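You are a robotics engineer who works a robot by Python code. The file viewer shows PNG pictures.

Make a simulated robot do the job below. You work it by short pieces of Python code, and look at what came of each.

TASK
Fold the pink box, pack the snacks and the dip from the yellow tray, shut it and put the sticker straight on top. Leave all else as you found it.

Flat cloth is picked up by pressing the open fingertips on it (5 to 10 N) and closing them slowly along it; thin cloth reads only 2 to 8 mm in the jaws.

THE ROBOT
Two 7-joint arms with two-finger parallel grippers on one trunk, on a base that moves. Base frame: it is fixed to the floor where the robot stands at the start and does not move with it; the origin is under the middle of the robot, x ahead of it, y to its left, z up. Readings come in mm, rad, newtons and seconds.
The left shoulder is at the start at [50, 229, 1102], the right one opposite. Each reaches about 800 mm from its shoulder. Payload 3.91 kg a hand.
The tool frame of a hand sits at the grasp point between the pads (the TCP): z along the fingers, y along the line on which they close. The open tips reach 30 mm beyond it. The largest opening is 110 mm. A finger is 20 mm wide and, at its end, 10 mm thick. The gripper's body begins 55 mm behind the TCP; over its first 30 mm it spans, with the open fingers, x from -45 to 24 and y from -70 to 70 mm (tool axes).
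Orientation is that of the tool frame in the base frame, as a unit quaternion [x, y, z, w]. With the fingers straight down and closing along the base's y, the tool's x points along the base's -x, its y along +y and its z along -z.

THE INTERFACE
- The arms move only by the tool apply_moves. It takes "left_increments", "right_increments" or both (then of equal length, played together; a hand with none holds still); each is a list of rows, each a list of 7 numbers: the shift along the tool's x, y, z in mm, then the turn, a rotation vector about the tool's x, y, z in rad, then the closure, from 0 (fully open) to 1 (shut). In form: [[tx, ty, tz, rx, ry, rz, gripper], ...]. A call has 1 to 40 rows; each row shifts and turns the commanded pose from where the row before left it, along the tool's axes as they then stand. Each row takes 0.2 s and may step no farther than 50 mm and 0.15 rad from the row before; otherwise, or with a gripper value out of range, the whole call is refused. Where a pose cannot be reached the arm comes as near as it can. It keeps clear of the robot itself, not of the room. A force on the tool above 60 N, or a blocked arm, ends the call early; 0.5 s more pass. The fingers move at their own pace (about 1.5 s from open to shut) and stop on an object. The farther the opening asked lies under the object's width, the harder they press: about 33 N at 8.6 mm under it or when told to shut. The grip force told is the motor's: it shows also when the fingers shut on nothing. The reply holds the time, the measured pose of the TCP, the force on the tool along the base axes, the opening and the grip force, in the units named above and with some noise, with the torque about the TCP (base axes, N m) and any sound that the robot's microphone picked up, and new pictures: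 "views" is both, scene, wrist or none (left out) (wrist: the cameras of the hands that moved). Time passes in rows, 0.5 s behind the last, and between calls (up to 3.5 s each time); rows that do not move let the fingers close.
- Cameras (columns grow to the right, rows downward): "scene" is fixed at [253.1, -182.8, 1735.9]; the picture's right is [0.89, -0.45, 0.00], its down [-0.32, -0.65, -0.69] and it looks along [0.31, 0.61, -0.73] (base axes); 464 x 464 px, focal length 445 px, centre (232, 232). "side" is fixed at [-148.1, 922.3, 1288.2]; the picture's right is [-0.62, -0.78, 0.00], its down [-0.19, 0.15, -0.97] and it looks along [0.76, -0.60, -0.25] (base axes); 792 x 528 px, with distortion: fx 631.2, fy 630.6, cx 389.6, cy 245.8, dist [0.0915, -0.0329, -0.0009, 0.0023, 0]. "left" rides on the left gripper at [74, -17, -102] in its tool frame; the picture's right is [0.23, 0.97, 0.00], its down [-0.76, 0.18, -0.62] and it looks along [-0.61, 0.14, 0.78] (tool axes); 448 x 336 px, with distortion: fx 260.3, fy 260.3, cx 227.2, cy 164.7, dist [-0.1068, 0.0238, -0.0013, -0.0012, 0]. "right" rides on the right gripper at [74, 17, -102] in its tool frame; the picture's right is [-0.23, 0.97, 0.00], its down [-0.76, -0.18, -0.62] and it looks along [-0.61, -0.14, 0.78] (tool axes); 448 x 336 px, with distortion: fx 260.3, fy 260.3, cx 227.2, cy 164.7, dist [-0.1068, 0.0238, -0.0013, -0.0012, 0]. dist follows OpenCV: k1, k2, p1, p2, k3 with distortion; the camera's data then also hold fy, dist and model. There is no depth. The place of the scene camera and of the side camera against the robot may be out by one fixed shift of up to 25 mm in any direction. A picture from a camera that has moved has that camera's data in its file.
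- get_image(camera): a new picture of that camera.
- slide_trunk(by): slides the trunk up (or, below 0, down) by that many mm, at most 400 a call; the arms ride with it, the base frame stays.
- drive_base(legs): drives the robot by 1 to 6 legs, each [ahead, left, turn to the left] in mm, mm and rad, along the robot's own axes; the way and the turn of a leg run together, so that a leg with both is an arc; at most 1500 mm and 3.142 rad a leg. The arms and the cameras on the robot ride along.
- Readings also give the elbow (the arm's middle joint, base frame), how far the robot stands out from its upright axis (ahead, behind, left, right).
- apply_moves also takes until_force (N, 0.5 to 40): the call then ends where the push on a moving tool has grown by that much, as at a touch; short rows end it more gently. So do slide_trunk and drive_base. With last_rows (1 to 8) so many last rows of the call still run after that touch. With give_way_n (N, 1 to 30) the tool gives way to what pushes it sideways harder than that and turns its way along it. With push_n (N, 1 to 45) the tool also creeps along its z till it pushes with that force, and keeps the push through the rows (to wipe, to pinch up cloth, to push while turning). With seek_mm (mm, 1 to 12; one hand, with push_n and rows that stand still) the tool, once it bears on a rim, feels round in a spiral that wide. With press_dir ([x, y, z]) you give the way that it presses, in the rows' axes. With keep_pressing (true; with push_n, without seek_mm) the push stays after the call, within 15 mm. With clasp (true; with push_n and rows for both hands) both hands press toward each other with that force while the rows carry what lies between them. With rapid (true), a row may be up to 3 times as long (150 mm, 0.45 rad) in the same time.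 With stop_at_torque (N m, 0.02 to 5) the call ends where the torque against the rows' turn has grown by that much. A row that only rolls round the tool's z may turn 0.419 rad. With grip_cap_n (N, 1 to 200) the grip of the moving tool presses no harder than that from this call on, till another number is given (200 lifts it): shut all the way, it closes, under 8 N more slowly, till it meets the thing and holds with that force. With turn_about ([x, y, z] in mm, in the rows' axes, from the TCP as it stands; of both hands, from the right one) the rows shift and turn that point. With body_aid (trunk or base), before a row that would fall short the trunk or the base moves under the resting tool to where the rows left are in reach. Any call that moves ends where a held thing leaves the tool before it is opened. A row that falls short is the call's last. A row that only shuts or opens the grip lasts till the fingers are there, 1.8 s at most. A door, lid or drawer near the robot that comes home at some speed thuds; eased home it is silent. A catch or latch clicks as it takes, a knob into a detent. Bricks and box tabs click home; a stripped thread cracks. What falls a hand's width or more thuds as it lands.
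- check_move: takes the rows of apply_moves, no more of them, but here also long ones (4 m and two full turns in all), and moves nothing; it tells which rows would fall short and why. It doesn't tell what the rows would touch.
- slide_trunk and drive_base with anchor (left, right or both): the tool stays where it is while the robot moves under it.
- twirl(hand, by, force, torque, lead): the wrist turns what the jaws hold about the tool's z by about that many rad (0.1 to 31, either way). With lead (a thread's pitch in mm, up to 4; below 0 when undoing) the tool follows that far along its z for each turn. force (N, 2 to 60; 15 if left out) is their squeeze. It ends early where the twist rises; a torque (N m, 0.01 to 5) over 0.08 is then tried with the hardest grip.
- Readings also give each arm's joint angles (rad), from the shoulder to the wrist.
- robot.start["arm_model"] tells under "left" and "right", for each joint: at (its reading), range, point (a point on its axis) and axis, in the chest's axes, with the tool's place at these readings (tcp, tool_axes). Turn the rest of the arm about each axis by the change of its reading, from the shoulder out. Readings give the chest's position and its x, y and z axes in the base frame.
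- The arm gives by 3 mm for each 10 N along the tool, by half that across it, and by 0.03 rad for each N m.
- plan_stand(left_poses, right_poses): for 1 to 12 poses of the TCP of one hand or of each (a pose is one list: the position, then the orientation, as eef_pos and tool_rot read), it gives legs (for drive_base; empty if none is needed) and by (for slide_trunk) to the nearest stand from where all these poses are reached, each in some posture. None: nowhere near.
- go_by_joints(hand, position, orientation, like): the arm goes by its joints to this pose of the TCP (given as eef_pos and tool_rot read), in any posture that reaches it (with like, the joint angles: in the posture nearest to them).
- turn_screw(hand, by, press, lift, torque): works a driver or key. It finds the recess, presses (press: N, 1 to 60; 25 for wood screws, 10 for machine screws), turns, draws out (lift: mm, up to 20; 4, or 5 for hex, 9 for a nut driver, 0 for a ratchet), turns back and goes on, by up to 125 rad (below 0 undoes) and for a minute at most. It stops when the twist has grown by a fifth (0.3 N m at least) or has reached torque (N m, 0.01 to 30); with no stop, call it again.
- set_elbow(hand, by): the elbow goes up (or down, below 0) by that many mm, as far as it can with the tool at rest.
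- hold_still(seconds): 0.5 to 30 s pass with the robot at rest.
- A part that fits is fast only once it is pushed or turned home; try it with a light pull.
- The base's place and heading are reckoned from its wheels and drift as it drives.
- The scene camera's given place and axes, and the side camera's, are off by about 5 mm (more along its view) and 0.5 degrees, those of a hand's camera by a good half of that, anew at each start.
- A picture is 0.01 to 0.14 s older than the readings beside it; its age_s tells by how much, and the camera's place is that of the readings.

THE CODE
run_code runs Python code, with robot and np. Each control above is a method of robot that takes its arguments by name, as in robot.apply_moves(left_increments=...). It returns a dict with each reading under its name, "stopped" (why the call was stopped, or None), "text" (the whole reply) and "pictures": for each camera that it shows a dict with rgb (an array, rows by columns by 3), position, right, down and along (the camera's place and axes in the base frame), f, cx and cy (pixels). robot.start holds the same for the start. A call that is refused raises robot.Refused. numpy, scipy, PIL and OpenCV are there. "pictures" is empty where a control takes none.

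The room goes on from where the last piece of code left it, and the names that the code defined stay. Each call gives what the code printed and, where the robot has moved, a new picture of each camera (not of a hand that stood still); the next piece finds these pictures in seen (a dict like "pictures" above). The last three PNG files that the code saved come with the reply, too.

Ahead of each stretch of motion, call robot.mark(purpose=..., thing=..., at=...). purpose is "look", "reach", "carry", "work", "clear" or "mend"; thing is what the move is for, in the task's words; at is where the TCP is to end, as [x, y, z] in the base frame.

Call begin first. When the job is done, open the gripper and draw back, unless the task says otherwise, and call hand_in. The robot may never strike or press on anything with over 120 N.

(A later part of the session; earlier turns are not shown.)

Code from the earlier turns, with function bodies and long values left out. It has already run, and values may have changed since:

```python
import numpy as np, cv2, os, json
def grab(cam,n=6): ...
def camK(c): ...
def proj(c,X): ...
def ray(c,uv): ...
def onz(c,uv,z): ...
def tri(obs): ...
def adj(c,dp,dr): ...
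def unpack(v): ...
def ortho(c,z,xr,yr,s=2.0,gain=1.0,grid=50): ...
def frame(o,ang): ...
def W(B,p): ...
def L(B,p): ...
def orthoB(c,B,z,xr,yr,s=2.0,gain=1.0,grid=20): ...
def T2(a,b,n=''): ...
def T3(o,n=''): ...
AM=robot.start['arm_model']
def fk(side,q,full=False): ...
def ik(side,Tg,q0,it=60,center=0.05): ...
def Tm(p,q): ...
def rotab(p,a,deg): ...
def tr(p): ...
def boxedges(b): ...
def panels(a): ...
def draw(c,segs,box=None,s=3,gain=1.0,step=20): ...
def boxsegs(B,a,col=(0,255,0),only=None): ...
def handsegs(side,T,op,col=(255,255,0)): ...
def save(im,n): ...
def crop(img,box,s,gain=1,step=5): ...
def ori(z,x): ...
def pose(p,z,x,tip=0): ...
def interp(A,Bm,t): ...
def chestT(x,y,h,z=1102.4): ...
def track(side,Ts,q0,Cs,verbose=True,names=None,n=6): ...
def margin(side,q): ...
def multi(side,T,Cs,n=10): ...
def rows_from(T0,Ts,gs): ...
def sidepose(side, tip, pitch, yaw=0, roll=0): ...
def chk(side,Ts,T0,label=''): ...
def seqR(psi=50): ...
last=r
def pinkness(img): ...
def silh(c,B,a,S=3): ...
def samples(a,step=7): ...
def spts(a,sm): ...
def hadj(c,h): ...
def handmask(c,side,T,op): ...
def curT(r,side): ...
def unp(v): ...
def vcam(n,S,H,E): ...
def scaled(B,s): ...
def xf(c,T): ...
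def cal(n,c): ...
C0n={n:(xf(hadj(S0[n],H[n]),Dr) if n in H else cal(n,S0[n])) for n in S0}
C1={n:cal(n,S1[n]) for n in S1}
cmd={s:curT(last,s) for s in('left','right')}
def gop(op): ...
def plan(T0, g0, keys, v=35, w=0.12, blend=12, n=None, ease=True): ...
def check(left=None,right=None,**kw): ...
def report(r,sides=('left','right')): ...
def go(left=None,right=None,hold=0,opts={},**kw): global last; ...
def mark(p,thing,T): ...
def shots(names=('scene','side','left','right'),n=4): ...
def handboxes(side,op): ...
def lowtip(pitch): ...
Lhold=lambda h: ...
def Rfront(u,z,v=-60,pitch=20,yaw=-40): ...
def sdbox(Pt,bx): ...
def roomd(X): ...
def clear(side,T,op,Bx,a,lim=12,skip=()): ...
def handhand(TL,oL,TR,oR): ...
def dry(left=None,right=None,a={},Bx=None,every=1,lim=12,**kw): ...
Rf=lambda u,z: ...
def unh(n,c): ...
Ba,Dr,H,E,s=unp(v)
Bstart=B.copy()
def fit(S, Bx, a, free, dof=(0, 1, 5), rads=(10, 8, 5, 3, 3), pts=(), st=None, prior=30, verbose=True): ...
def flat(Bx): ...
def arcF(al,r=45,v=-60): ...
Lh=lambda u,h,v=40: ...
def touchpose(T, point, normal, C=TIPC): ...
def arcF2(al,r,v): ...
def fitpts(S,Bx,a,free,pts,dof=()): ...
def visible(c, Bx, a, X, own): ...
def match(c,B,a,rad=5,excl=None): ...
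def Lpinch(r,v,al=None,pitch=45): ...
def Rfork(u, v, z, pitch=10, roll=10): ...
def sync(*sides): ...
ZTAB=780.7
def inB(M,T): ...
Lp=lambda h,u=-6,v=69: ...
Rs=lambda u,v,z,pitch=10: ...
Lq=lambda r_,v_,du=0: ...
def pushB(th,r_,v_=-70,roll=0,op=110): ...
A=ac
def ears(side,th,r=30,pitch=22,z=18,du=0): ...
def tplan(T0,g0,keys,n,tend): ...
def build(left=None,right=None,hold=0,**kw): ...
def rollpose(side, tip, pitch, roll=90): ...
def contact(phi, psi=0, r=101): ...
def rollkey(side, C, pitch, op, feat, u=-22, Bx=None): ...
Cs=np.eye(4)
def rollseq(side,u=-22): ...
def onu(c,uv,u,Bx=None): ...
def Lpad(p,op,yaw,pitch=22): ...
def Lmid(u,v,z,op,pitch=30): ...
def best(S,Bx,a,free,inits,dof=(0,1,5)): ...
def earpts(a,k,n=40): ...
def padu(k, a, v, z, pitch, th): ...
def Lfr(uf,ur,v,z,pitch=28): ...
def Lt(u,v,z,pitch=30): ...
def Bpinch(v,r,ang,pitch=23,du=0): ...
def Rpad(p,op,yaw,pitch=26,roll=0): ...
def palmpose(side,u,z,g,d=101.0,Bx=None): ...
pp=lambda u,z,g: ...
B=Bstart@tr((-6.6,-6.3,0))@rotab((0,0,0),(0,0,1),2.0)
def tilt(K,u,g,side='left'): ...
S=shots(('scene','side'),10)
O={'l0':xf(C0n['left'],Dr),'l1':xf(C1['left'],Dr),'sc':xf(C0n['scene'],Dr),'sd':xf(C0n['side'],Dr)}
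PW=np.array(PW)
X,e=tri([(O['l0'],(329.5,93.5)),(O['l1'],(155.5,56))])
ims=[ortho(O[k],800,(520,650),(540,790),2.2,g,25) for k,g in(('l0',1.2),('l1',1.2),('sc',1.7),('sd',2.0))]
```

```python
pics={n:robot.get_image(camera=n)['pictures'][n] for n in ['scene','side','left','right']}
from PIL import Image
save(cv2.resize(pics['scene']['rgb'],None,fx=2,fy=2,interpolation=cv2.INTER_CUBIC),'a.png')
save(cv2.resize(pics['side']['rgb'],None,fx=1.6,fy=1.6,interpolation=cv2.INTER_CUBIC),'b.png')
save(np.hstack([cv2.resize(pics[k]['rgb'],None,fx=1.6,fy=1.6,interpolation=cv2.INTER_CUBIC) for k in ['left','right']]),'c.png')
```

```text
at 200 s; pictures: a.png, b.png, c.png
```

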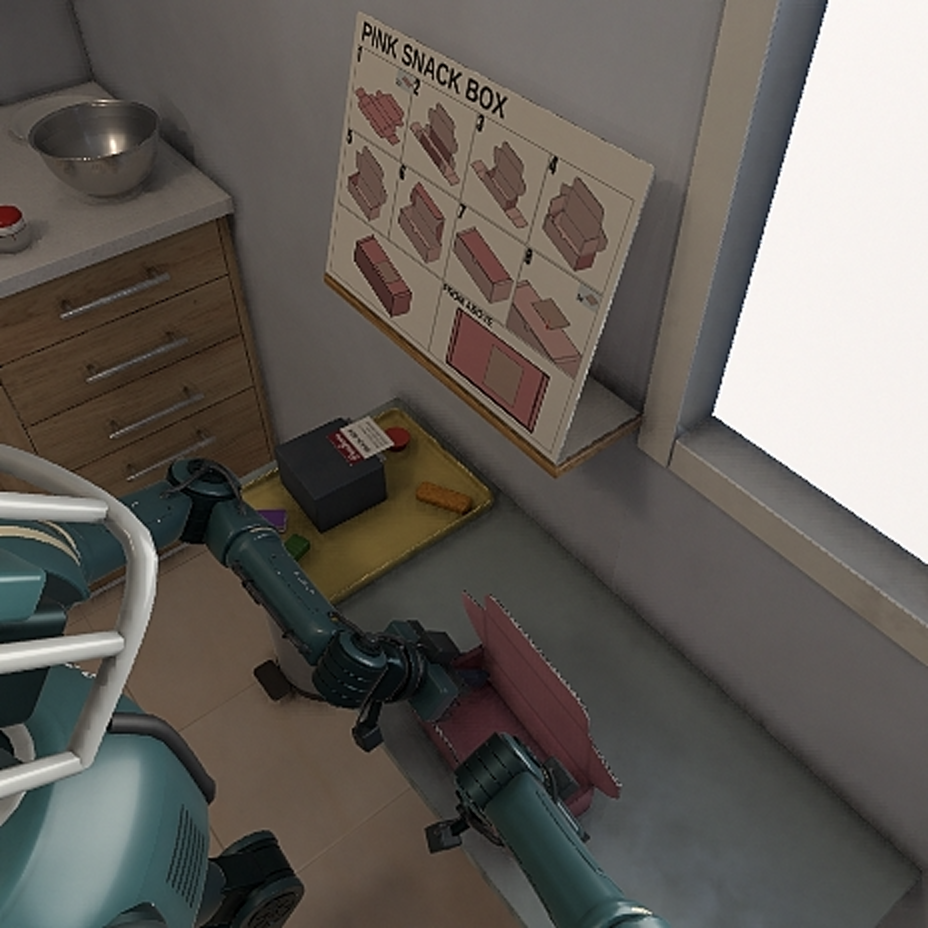

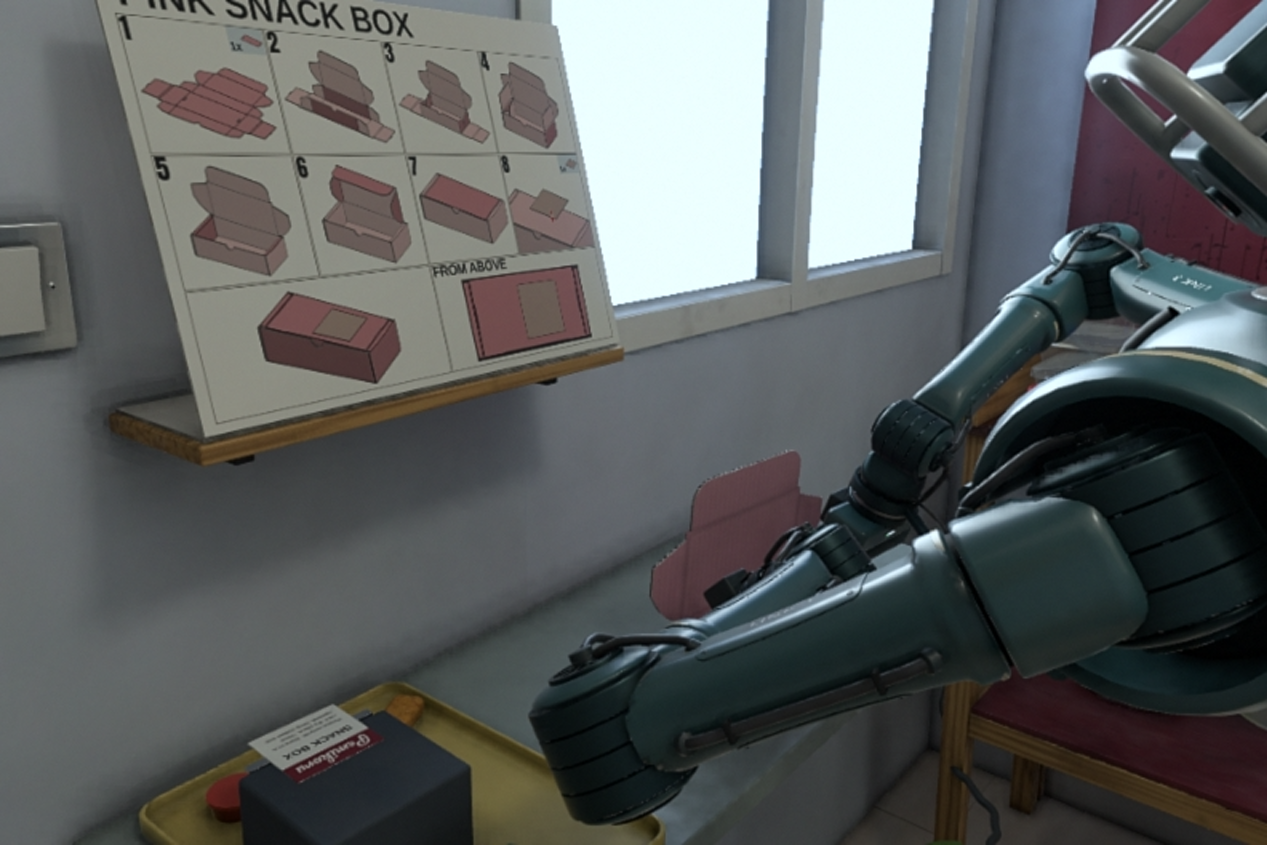

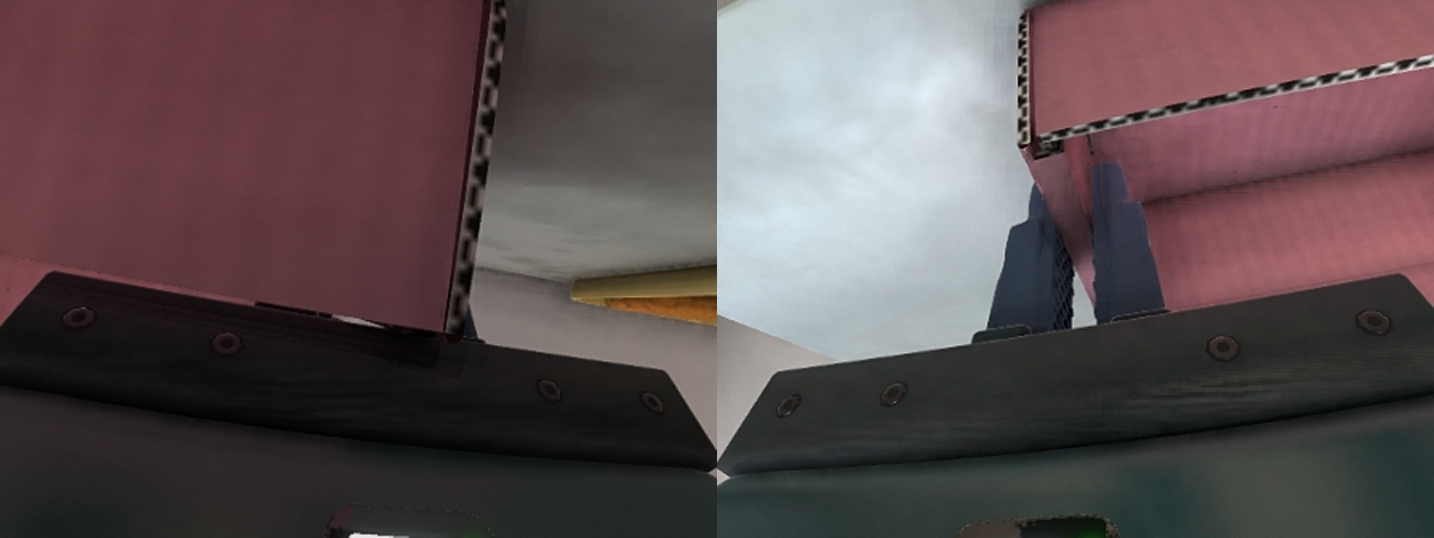

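```python
print(np.array(AM['left']['range']).round(2)); print(np.array(AM['right']['range']).round(2))
q=np.array(last['left_joint angles']); T,pts,axs=fk('left',q,True)
print(L(T,pts).round(0)); print(W(Cs,pts).round(0)); print(Cs.round(3)); print(W(Cs,T[:3,3]))
print(O.keys())
save(np.hstack([draw(O['l0'],[],s=2,gain=1.3),draw(O['l1'],[],s=2,gain=1.3)]),'a.png')
print(O['l0']['position'],O['l1']['position'])
```

```text
[[-1.15  2.97]
 [-0.4   2.57]
 [-2.57  2.57]
 [ 0.03  2.51]
 [-2.86  2.86]
 [-2.01  2.01]
 [-3.    3.  ]]
[[-1.15  2.97]
 [-0.4   2.57]
 [-2.57  2.57]
 [ 0.03  2.51]
 [-2.86  2.86]
 [-2.01  2.01]
 [-3.    3.  ]]
[[  74.   95. -495.]
 [  72.  159. -493.]
 [  59.  206. -414.]
 [  24.  298. -219.]
 [  14.  203. -197.]
 [  -0.    0. -190.]
 [  -0.    0. -135.]]
[[  63.  361. 1103.]
 [  57.  425. 1103.]
 [ 117.  481. 1059.]
 [ 269.  594.  951.]
 [ 305.  503.  943.]
 [ 346.  303.  949.]
 [ 385.  308.  911.]]
[[ 9.9600e-01 -9.3000e-02 -2.0000e-03  2.8000e+01]
 [ 9.3000e-02  9.9600e-01  0.0000e+00  1.9280e+02]
 [ 2.0000e-03 -0.0000e+00  1.0000e+00  1.1034e+03]
 [ 0.0000e+00  0.0000e+00  0.0000e+00  1.0000e+00]]
[482.71853086 320.96022377 818.49770139]
dict_keys(['l0', 'l1', 'sc', 'sd'])
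[ 280.55914818  428.19206205 1125.91954968] [ 272.5249745   648.13895915 1124.71887907]
at 200 s; pictures: a.png
```

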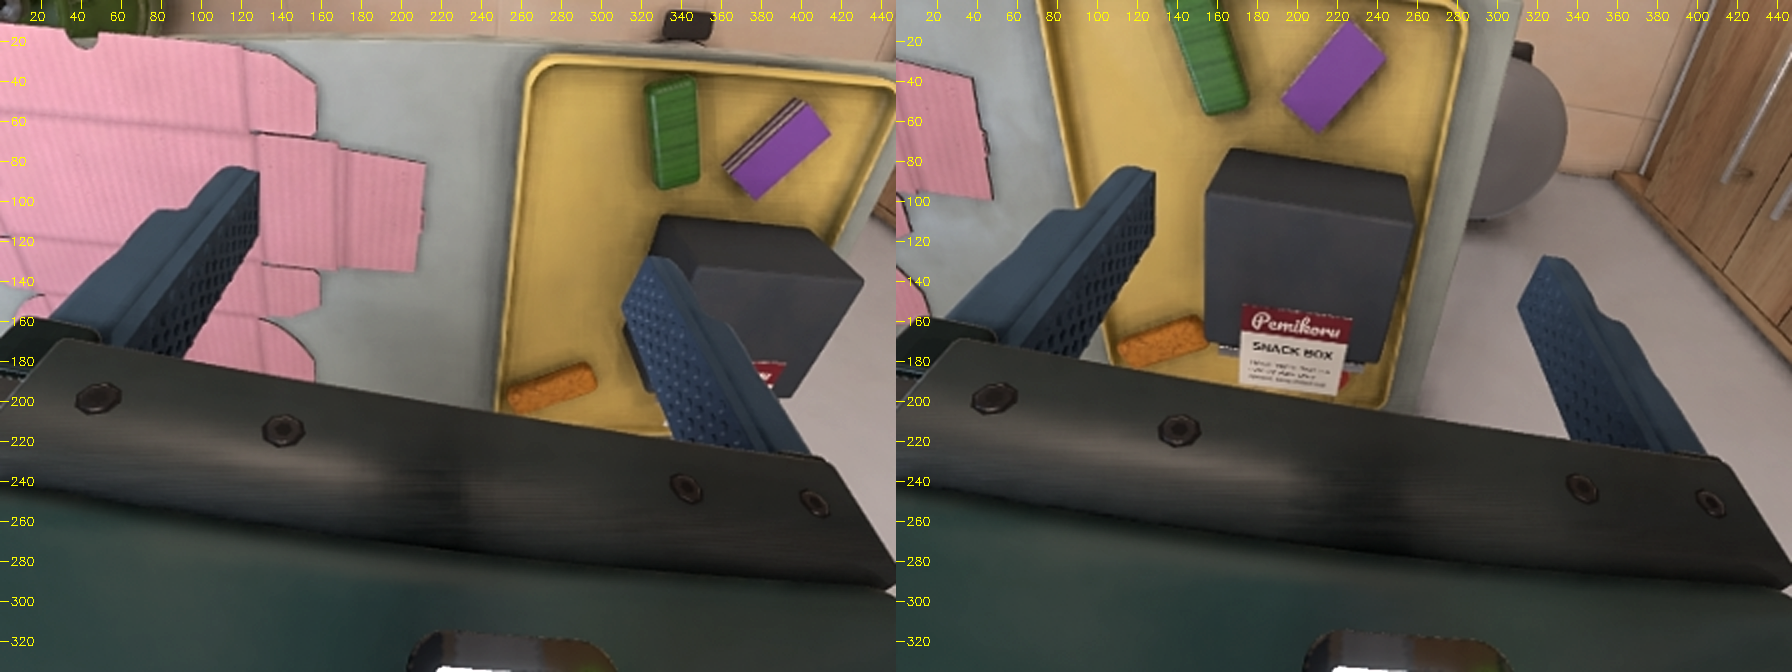

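```python
S=shots(('scene','side'),8)
save(draw(S['side'],[],box=(50,200,420,400),s=4,gain=2.2),'a.png')
save(draw(S['scene'],[],box=(110,120,340,310),s=6,gain=1.8,step=10),'b.png')
save(draw(S['side'],[],box=(70,410,430,528),s=5,gain=2.0),'c.png')
```

```text
at 200 s; pictures: a.png, b.png, c.png
```

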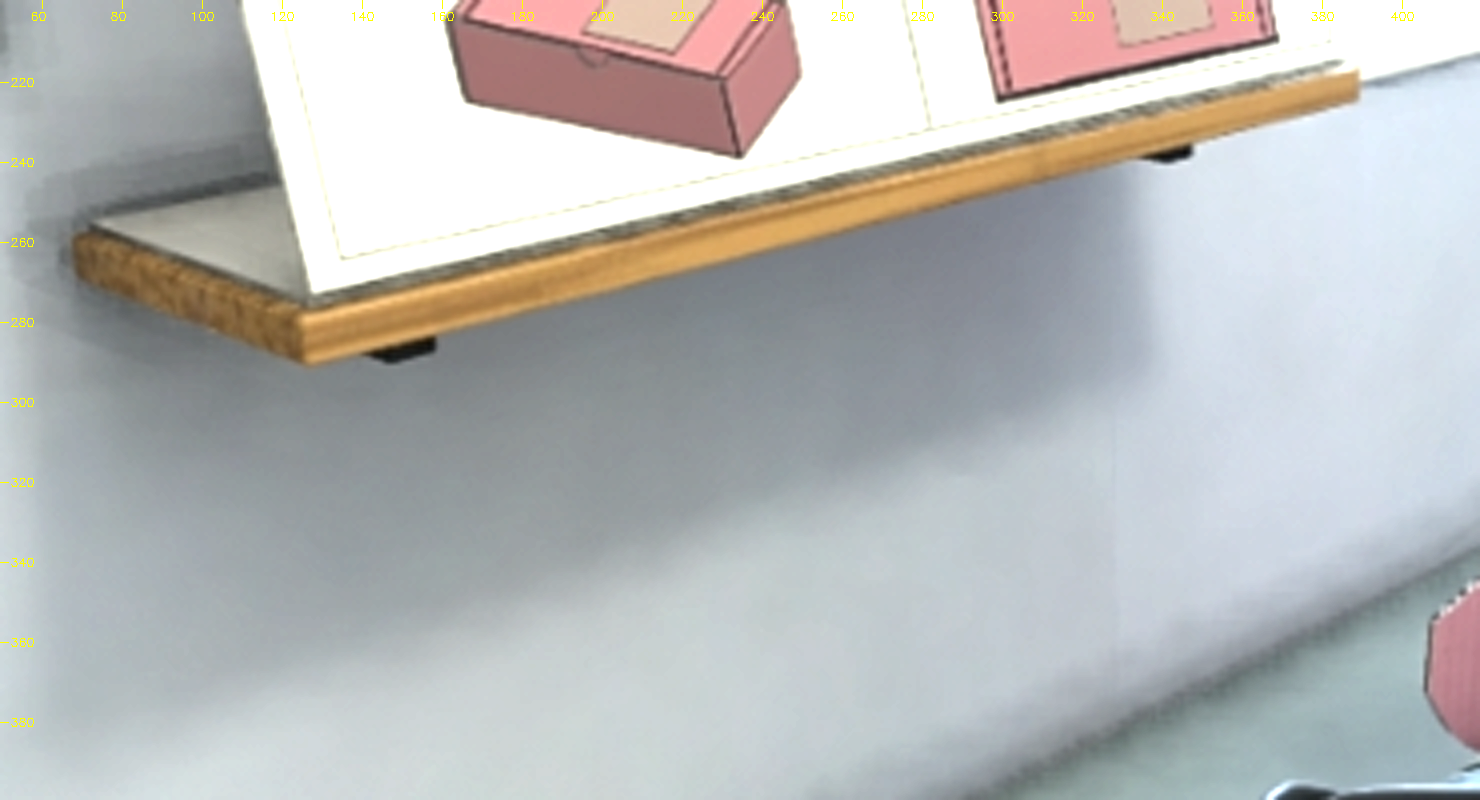

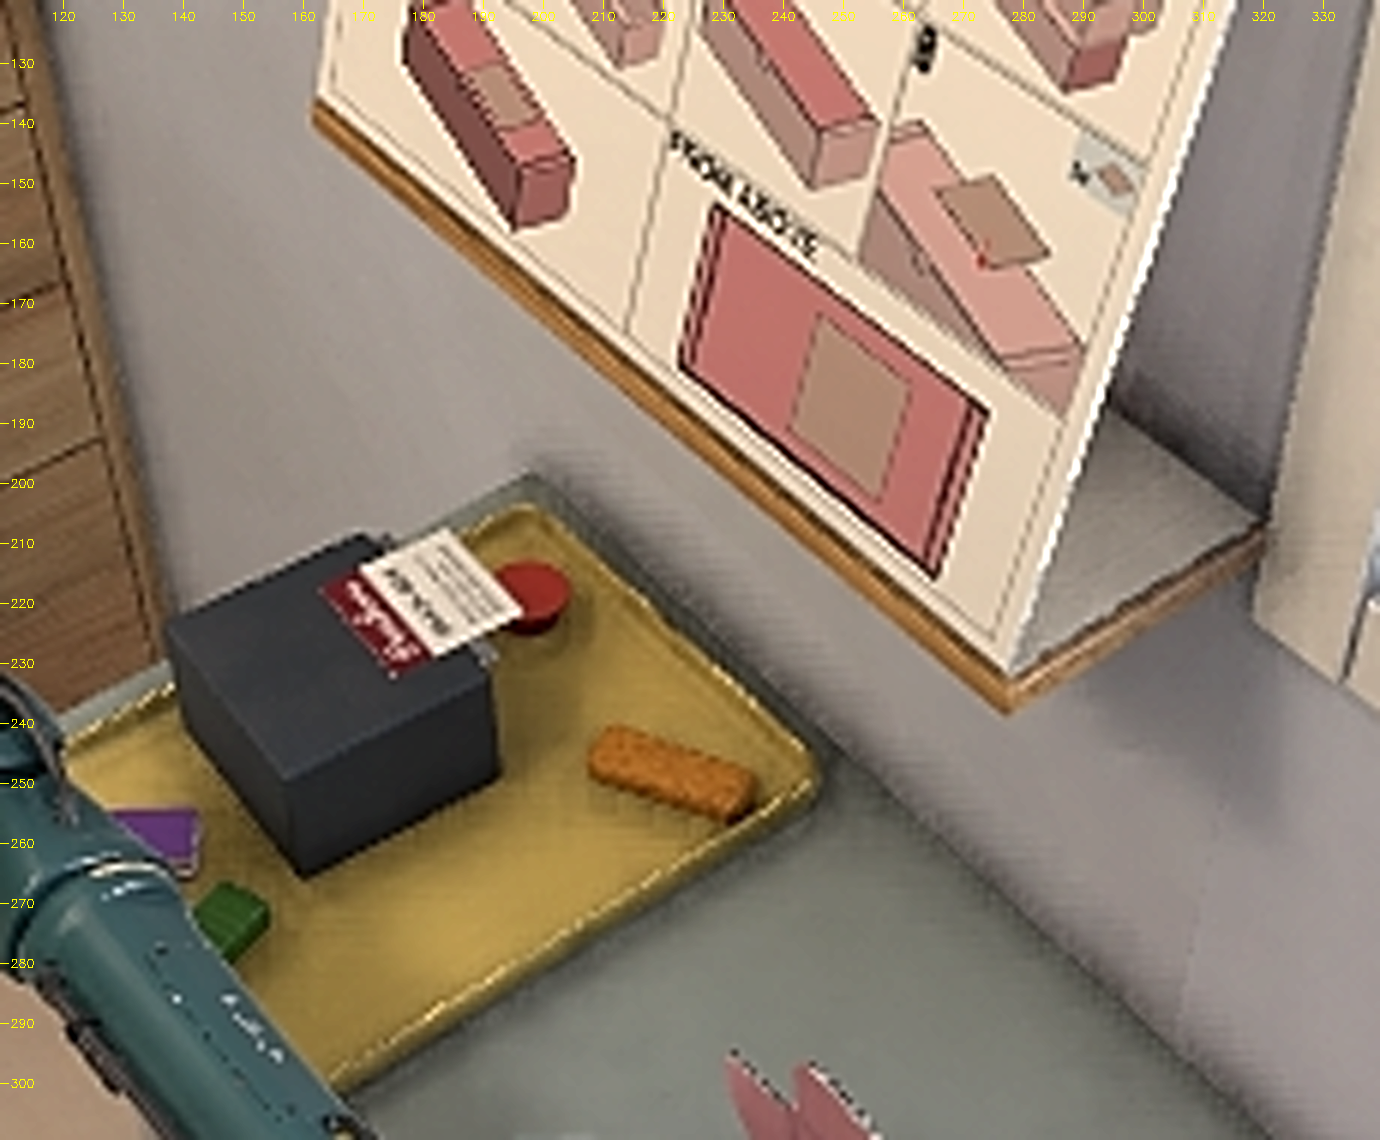

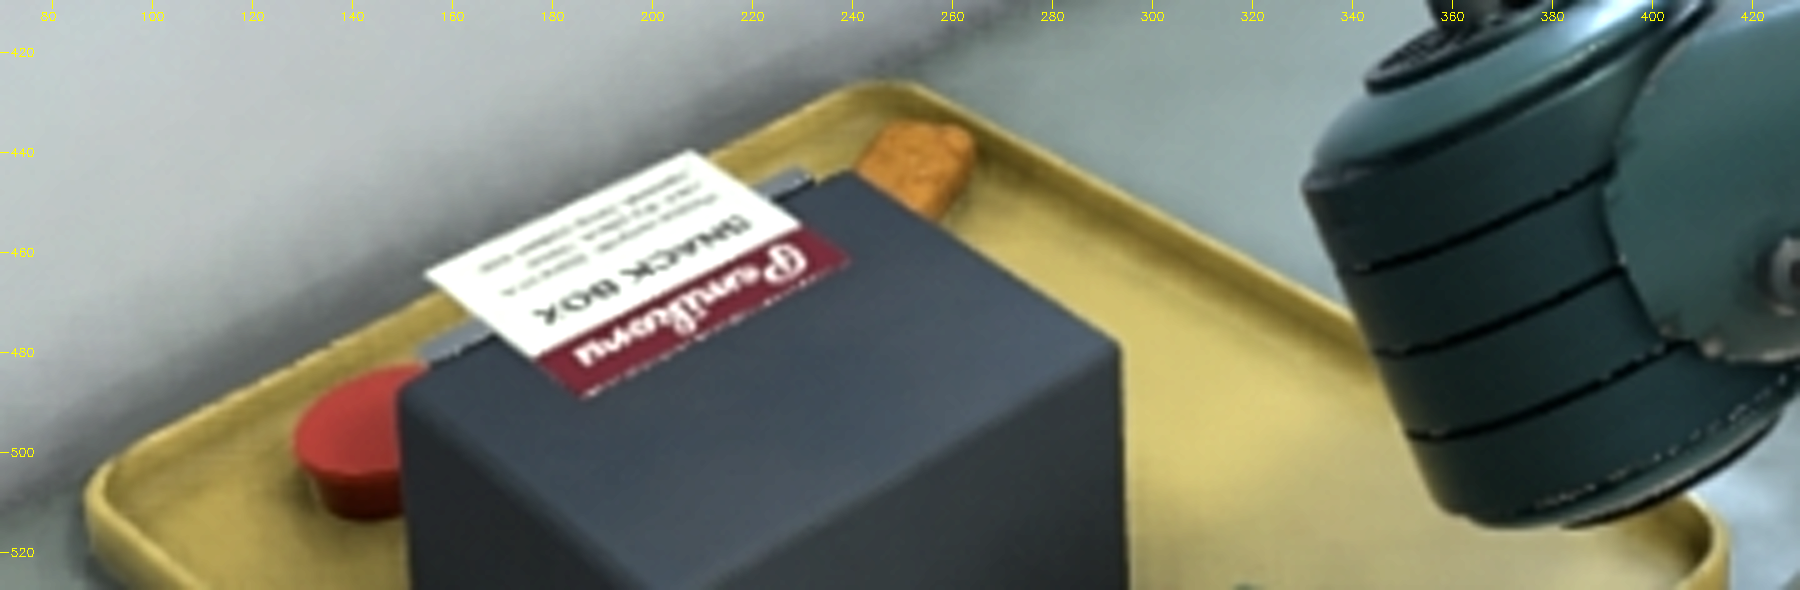

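```python
Wf=Bstart@rotab((0,0,0),(0,0,1),6.45)
sc,sd=S['scene'],S['side']
def show(n,obs):
    X,e=tri(obs); print(n,X.round(1),'wall fr',L(Wf,X).round(1),e); return X
show('shelf FR bot',[(sc,(277.3,238.3)),(sd,(389,224.5))])
show('shelf FL bot',[(sc,(161.5,139.8)),(sd,(125,290.5))])
l1=O['l1']; l0=O['l0']
st=[show('st far-right',[(sc,(196.6,221.2)),(sd,(208.3,439.5)),(l1,(170.7,191.5))]),
show('st far-left',[(sc,(183.3,207.4)),(sd,(154.3,464)),(l1,(220,197))]),
show('st near-left',[(sc,(162.7,217.7)),(sd,(186,489.3)),(l1,(227.3,158.5))]),
show('st near-right',[(sc,(175,232)),(sd,(239.3,461.7)),(l1,(172.7,152))])]
show('disp top FR',[(sc,(157.3,249.5)),(sd,(293.5,478.5))])
show('disp top BR',[(sc,(191.3,231.5)),(sd,(240,443.5))])
show('disp top BL',[(sc,(169,208.5)),(sd,(149,488))])
show('dip top',[(sc,(197.3,218)),(sd,(146.5,493.5))])
show('bar R',[(sc,(192,228.5)),(sd,(231,444))])
for n,uv in [('br L',(147,290)),('br L2',(158,287.5)),('br R',(342,240)),('br R2',(347.5,238.5))]:
    p,d=ray(sd,uv); pw=L(Wf,p); dw=Wf[:3,:3].T@d
    print(n,[ (pw+dw*(nn-pw[0])/dw[0]).round(0).tolist() for nn in (135,145,160,180)])
for n,uv in [('nug a',(210,243)),('nug b',(233,250.5))]: print(n,L(Wf,onz(sc,uv,802)).round(1),onz(sc,uv,802).round(1))
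for uv in [(245,252),(220,269),(170,298),(240,239),(201,205),(190,208)]: print('rim',L(Wf,onz(sc,uv,803)).round(1))
for uv in [(198,198),(247,244)]: print('wall',L(Wf,onz(sc,uv,780.7)).round(1))
for uv in [(70,270)]:
    p,d=ray(sd,uv); pw=L(Wf,p); dw=Wf[:3,:3].T@d; print((pw+dw*(298-pw[2])/dw[2]).round(0))
```

```text
shelf FR bot [ 590.9  330.5 1090.9] wall fr [130.2  77.9 307.3] [array([-0. ,  0.1]), array([-0.1, -0.1])]
shelf FL bot [ 500.6  752.3 1092.3] wall fr [129.2 509.2 308.7] [array([-0. ,  0.1]), array([-0.1, -0.1])]
st far-right [542.8 656.9 864.2] wall fr [150.8 407.1  80.6] [array([0. , 0.9]), array([ 1.8, -0.4]), array([2.2, 2.1])]
st far-left [532.  726.6 863.5] wall fr [154.6 477.6  79.9] [array([0.3, 0.6]), array([2.5, 0.2]), array([2.3, 2.1])]
st near-left [464.1 715.  861.9] wall fr [ 85.8 480.3  78.3] [array([0.2, 0.6]), array([2.7, 0.1]), array([2.5, 2.4])]
st near-right [474.2 646.7 863.3] wall fr [ 81.6 411.4  79.7] [array([0.1, 0.5]), array([ 2.6, -0.4]), array([2.6, 2.1])]
disp top FR [410.2 613.4 859.7] wall fr [ 12.1 392.1  76.2] [array([ 0.1, -0.1]), array([0.3, 0.2])]
disp top BR [515.  630.7 861.9] wall fr [118.2 387.3  78.3] [array([-0.1,  0.4]), array([-0.7, -0.6])]
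disp top BL [495.1 747.2 860.7] wall fr [122.8 505.4  77.2] [array([ 0.1, -0.3]), array([0.5, 0.5])]
dip top [573.1 729.2 803. ] wall fr [195.4 471.6  19.4] [array([ 0. , -0.1]), array([0.2, 0.1])]
bar R [521.  640.1 862.1] wall fr [126.  395.2  78.5] [array([-0.2,  0.4]), array([-0.8, -0.7])]
br L [[135.0, 482.0, 301.0], [145.0, 477.0, 297.0], [160.0, 468.0, 292.0], [180.0, 457.0, 285.0]]
br L2 [[135.0, 469.0, 301.0], [145.0, 464.0, 297.0], [160.0, 455.0, 292.0], [180.0, 444.0, 285.0]]
br R [[135.0, 179.0, 300.0], [145.0, 168.0, 297.0], [160.0, 153.0, 291.0], [180.0, 132.0, 284.0]]
br R2 [[135.0, 167.0, 300.0], [145.0, 157.0, 297.0], [160.0, 141.0, 291.0], [180.0, 119.0, 284.0]]
nug a [165.  366.6  18.5] [565.2 620.2 802. ]
nug b [199.  303.5  18.5] [611.5 565.5 802. ]
rim [221.5 277.5  19.5]
rim [129.1 272.6  19.5]
rim [-29.7 276.8  19.5]
rim [241.9 324.6  19.5]
rim [237.6 511.   19.5]
rim [202.9 521.1  19.5]
wall [262.5 563.9  -2.8]
wall [258.7 312.2  -2.8]
[283. 494. 298.]
at 200 s; pictures: none, as the robot has not moved
```

```python
A.update(oL=90,sL=90,iL=90,eFL=90,eBL=90)
def roomd(X):
    n,t,z=L(Wf,X).T; out={}
    def bx(*d): 
        d=np.stack(d,1); return np.linalg.norm(np.maximum(d,0),axis=1)+np.minimum(d.max(1),0)
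    out['table']=bx(-97-n,X[:,2]-ZTAB,-45-z,-378-t,t-555).min()
    out['wall']=(260-n).min()
    out['shelf']=bx(129-n,306-z,76-t,t-511).min()
    out['bracket']=min(bx(155-n,288-z,440-t,t-468).min(),bx(155-n,288-z,125-t,t-155).min())
    out['tray']=max(bx(-86-n,n-246,z-21,272-t,t-524,-5-z).min(),-bx(-76-n,n-236,282-t,t-514,0-z).min()) if 0 else np.maximum(bx(-86-n,n-246,z-21,272-t,t-524,-5-z),-bx(-76-n,n-236,282-t,t-514,0-z)).min()
    out['disp']=bx(8-n,n-128,z-80,386-t,t-508).min()
    out['sticker']=bx(82-n,n-155,z-81,79-z,406-t,t-481).min()
    return out
def toppose(tip,yaw,lean):
    # base frame; fingers down, camera side toward -(cos yaw, sin yaw), body leaning to the camera side; tip = middle of finger ends
    return tr(tip)@rotab((0,0,0),(0,0,1),yaw)@rotab((0,0,0),(0,1,0),-lean)@pose([0,0,0],[0,0,-1],[-1,0,0],30)
def btop(tip,lean,yaw=0): return B@toppose(tip,yaw,lean)
def path(side,keys,op=None,Bx=None,a=None,lim=8,skip=(),step=1):
    P=build(**{side:keys})[side]
    for i,(T,g) in enumerate(zip(*P)):
        if i%step==0:
            c=clear(side,T,110*(1-g),Bx if Bx is not None else B,a or A,lim,skip)
            if c: print(i,L(B,W(T,[0,0,30])).round(0),c[:4])
Z0=783.5
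TLn=curT(last,'left'); TRn=curT(last,'right')
Gp=toppose((350,587,Z0+5),29,12)
kL=[(0.5,inB(tr((-10,0,10)),TLn),None),(1.1,btop((-5,99,76),42),None),(2.0,toppose((365,465,Z0+95),18,22),gop(46)),(2.8,Gp@tr((0,0,-55)),gop(46))]
kR=[(0.5,cmd['right'],gop(22)),(1.3,cmd['right']@tr((0,0,-55)),gop(22)),(2.8,B@rollpose('right',(-5,-195,105),58,60),gop(36))]
path('left',kL); print(); path('right',kR)
check(kL,kR)
track('left',[k[1] for k in kL]+[Gp],last['left_joint angles'],Cs);
track('right',[k[1] for k in kR]+[B@sidepose('right',(40,-150,118),20)],last['right_joint angles'],Cs);
print(L(B,W(TLn,[0,0,30])),L(B,W(TRn,[0,0,30])))
```

```text
0 [40. 97.  7.] [(-4.4, 'body', 'oL'), (-3.9, 'body', 'iL'), (-3.2, 'body', 'sL'), (-2.7, 'body', 'eFL')]
1 [37. 98. 17.] [(3.3, 'body', 'iL'), (3.3, 'body', 'oL'), (3.4, 'f+2', 'sL'), (4.3, 'body', 'sL')]
2 [32. 99. 29.] [(3.9, 'f+2', 'sL'), (4.1, 'f+', 'sL'), (4.9, 'f+2', 'oL'), (5.0, 'f+', 'oL')]
3 [19. 98. 50.] [(3.7, 'f+', 'sL'), (4.7, 'f+', 'oL'), (6.8, 'f-', 'sL'), (7.4, 'f+2', 'oL')]

0 [   7. -100.   20.] [(-1.5, 'f+2', 'sR'), (-0.5, 'f+2', 'iR'), (-0.4, 'f+', 'iR'), (-0.0, 'f-2', 'sR')]
1 [   7. -100.   20.] [(3.5, 'f+2', 'sR'), (4.5, 'f+', 'iR'), (4.5, 'f+2', 'iR'), (4.9, 'f-2', 'sR')]
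2 [   7. -100.   20.] [(6.9, 'f+2', 'sR'), (7.9, 'f+', 'iR'), (7.9, 'f+2', 'iR')]
3 [   6. -100.   23.] [(7.1, 'f+2', 'sR')]
4 [   2. -100.   33.] [(7.4, 'f+', 'sR'), (7.4, 'f+2', 'sR')]
5 [  -4. -100.   46.] [(7.6, 'f+', 'sR'), (7.8, 'f-', 'sR')]
6 [ -10. -100.   59.] [(8.0, 'f+', 'sR')]
18 rows: every row is in reach
0 [ 0.93  0.56 -1.43  2.09  0.19 -1.58  1.47] err 0.0 elbow [ 271.  376. -161.] wrist [ 318.   79. -148.]
1 [ 1.06  0.56 -1.39  2.27  0.42 -1.78  1.51] err 0.0 elbow [ 290.  376. -132.] wrist [290.  79. -81.]
2 [ 1.24  1.16 -1.32  2.5   1.07 -1.62  1.51] err 0.0 elbow [185. 506. -40.] wrist [280. 222. -21.]
3 [ 1.16  1.53 -1.34  2.32  1.24 -1.38  1.24] err 0.0 elbow [ 82. 538.  -9.] wrist [305. 340. -46.]
4 [ 1.01  1.47 -1.36  2.22  1.11 -1.26  1.25] err 0.0 elbow [ 96. 535. -24.] wrist [ 315.  344. -100.]
0 [ 1.58  0.63 -1.91  2.03 -2.11  1.22 -1.63] err 0.0 elbow [ 312. -396.   -4.] wrist [ 375. -117.  -96.]
1 [ 1.63  0.68 -1.79  2.14 -2.02  1.35 -1.64] err 0.0 elbow [ 303. -409.   10.] wrist [ 354. -118.  -45.]
2 [ 1.44  1.1  -1.49  1.78 -1.17  1.23 -2.07] err 0.0 elbow [ 206. -497.  -20.] wrist [ 453. -325.  -29.]
3 [ 1.14  0.98 -1.34  1.42 -0.52  1.14 -1.6 ] err 0.0 elbow [ 224. -476.  -74.] wrist [ 500. -369. -128.]
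[45.39113342 98.48671609 11.85689842] [   7.26340838 -100.07417179   22.46131346]
at 200 s; pictures: scene, side
```

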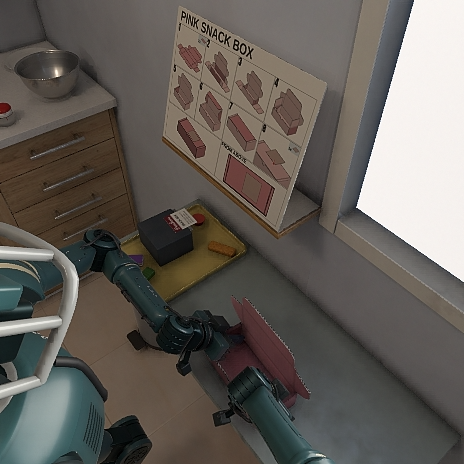

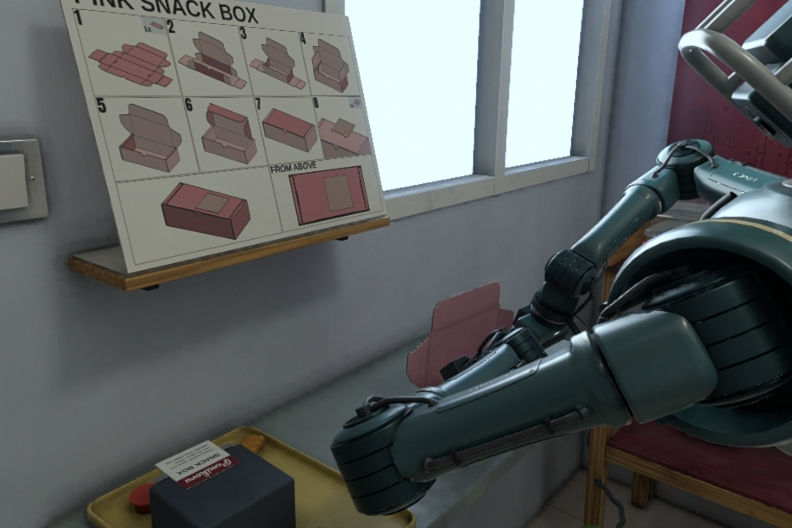

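```python
kL=[(0.5,inB(tr((-10,0,10)),TLn),None),(1.1,btop((-5,99,76),40),None),(2.0,toppose((400,465,Z0+88),18,20),gop(46)),(2.8,Gp@tr((0,0,-55)),gop(46))]
kR=[(0.3,cmd['right'],None),(0.8,cmd['right'],gop(22)),(1.5,cmd['right']@tr((0,0,-55)),gop(22)),(2.8,B@rollpose('right',(-5,-195,105),58,60),gop(36))]
mark('reach','green snack bar',Gp)
go(kL,kR)
S=shots(n=6)
save(draw(S['left'],[],s=3,gain=1.2),'a.png'); save(draw(S['right'],boxsegs(B,A),s=3,gain=1.2),'b.png'); save(draw(S['scene'],boxsegs(B,A),box=(100,190,340,430),s=5,gain=1.6),'c.png')
```

```text
left tip(box) [-82.3 378.8  61.8] err [2.3 3.7 3. ] [ 0.005 -0.011 -0.004] F(box) [-0.3  0.6 -0.1] M [0.02, -0.01, 0.01] open 45.6 grip 0.1 q [ 0.81  1.53 -0.96  2.32  1.24 -1.4   1.22]
right tip(box) [  -4.5 -195.7  106.3] err [ 1.  -0.6  1.3] [0.001 0.011 0.008] F(box) [0.8 0.2 0.7] M [0.0, -0.01, 0.02] open 35.6 grip 0.0 q [ 1.8   1.08 -1.95  1.77 -0.98  1.09 -2.17]
t 204.9 stopped: None ["left joints allow a turn about the tool's z of: [4.189, -1.745]", "right joints allow a turn about the tool's z of: [5.411, -0.873]"]
at 205 s; pictures: scene, right, left, side, a.png, b.png, c.png
```

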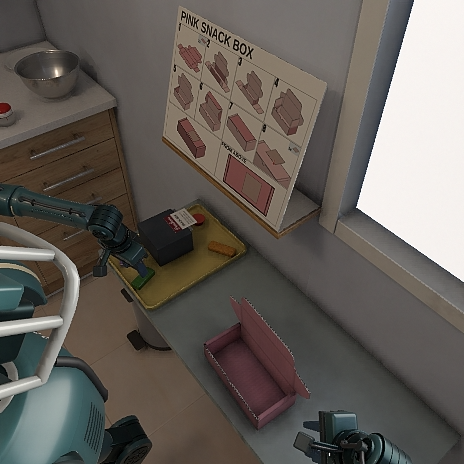

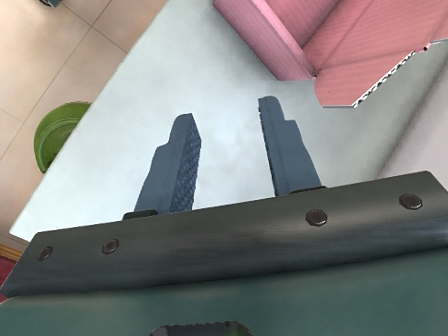

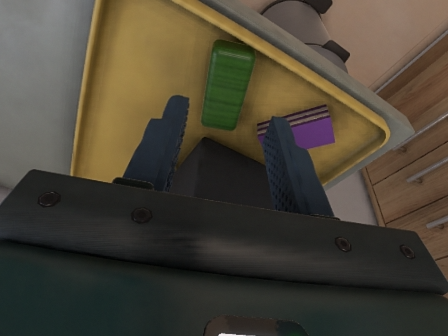

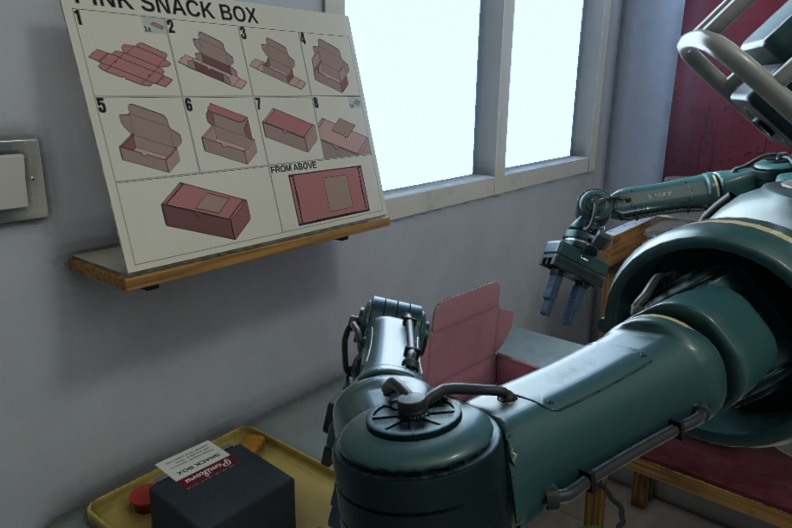

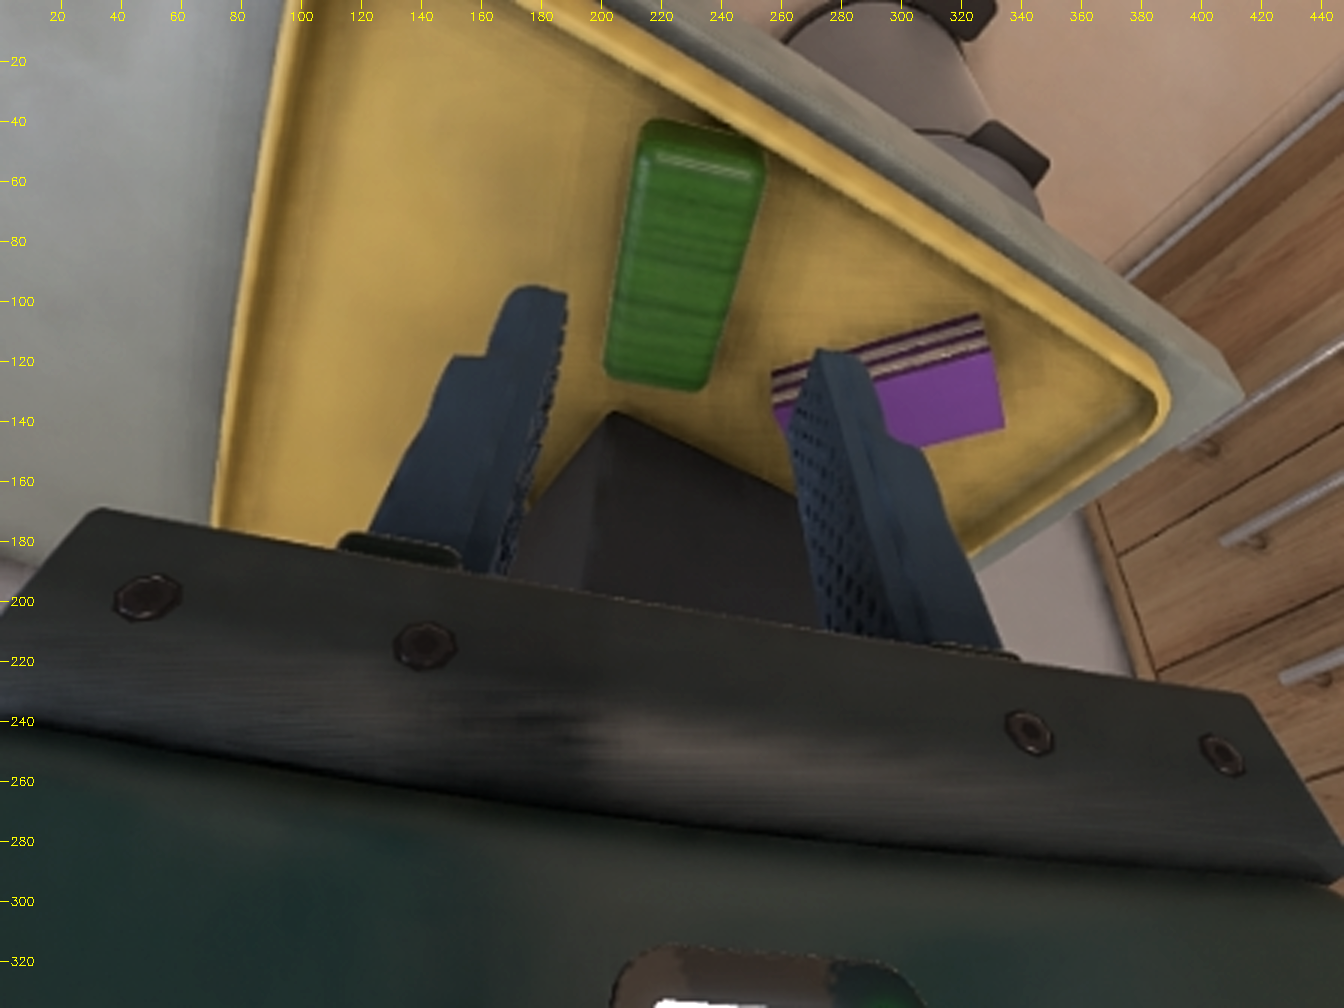

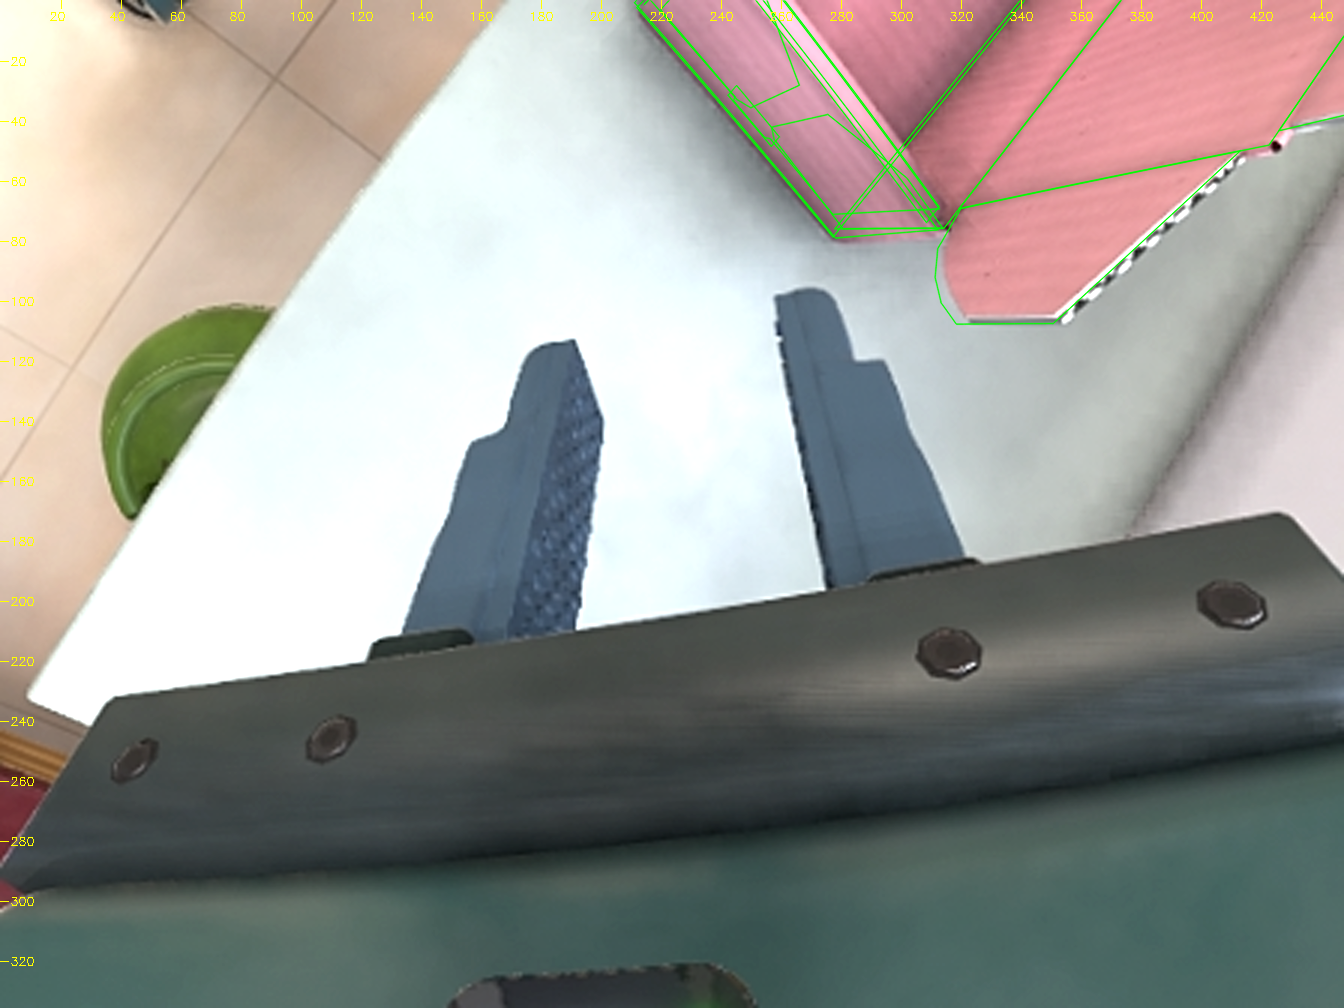

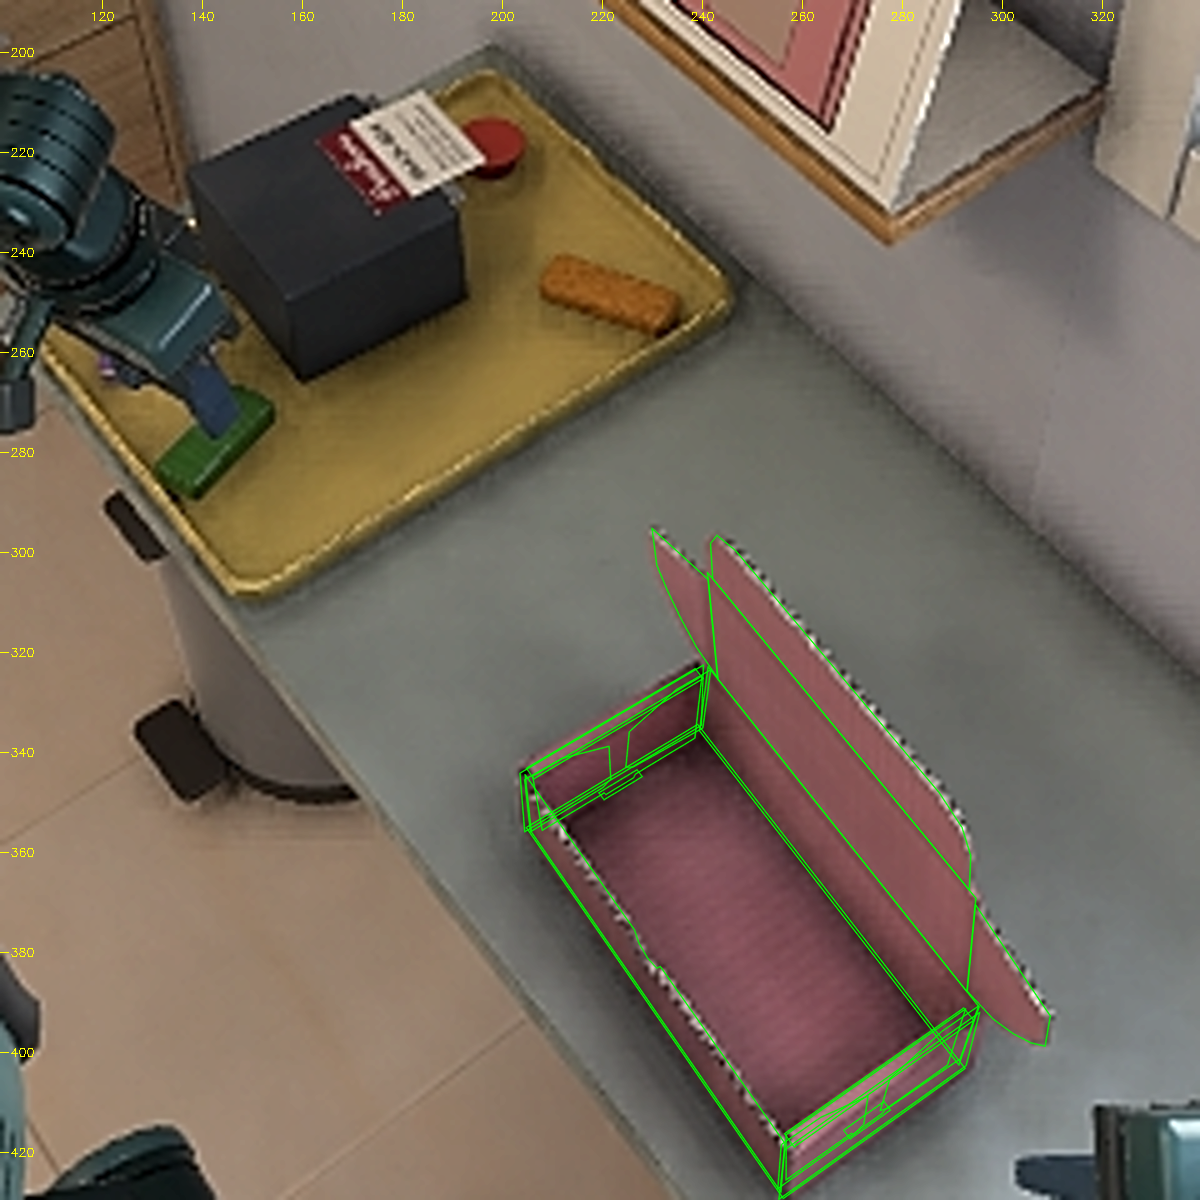

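```python
B,A=fit(S,B,A,['Lid','B','F','wR','wL','T'],rads=(6,4,3,3))
def itemsegs(c,yaw,l,w,z0,z1,col=(0,255,255)):
    T=frame([c[0],c[1],0],np.radians(yaw))
    return [(W(T,a),W(T,b),col) for a,b in boxedges(((-l/2,l/2),(-w/2,w/2),(z0,z1)))]
sg=itemsegs((350,587),29,68,28,Z0,800)+itemsegs((341.4,659.5),-24,59.5,29.5,Z0,804)
save(draw(S['left'],sg,box=(150,10,370,170),s=6,gain=1.3,step=10),'a.png')
save(draw(S['scene'],sg,box=(110,240,190,310),s=12,gain=1.8,step=10),'b.png')
save(np.hstack([draw(S['scene'],boxsegs(B,A),box=(190,285,320,435),s=6,gain=1.8,step=10),draw(S['scene'],[],box=(190,285,320,435),s=6,gain=1.8,step=10)]),'c.png')
```

```text
pose vs start [-6.9 -8.1  0. ] [0.  0.  2.5] {'Lid': (13.6, 0.8), 'B': (83.1, 0.6), 'F': (83.5, 1.1), 'wR': (4.1, 0.7), 'wL': (2.9, 1.5), 'T': (-1.4, 0.8)} {'scene': (208, 0.25), 'side': (65, 0.48), 'right': (55, 0.52)} []
at 205 s; pictures: a.png, b.png, c.png
```

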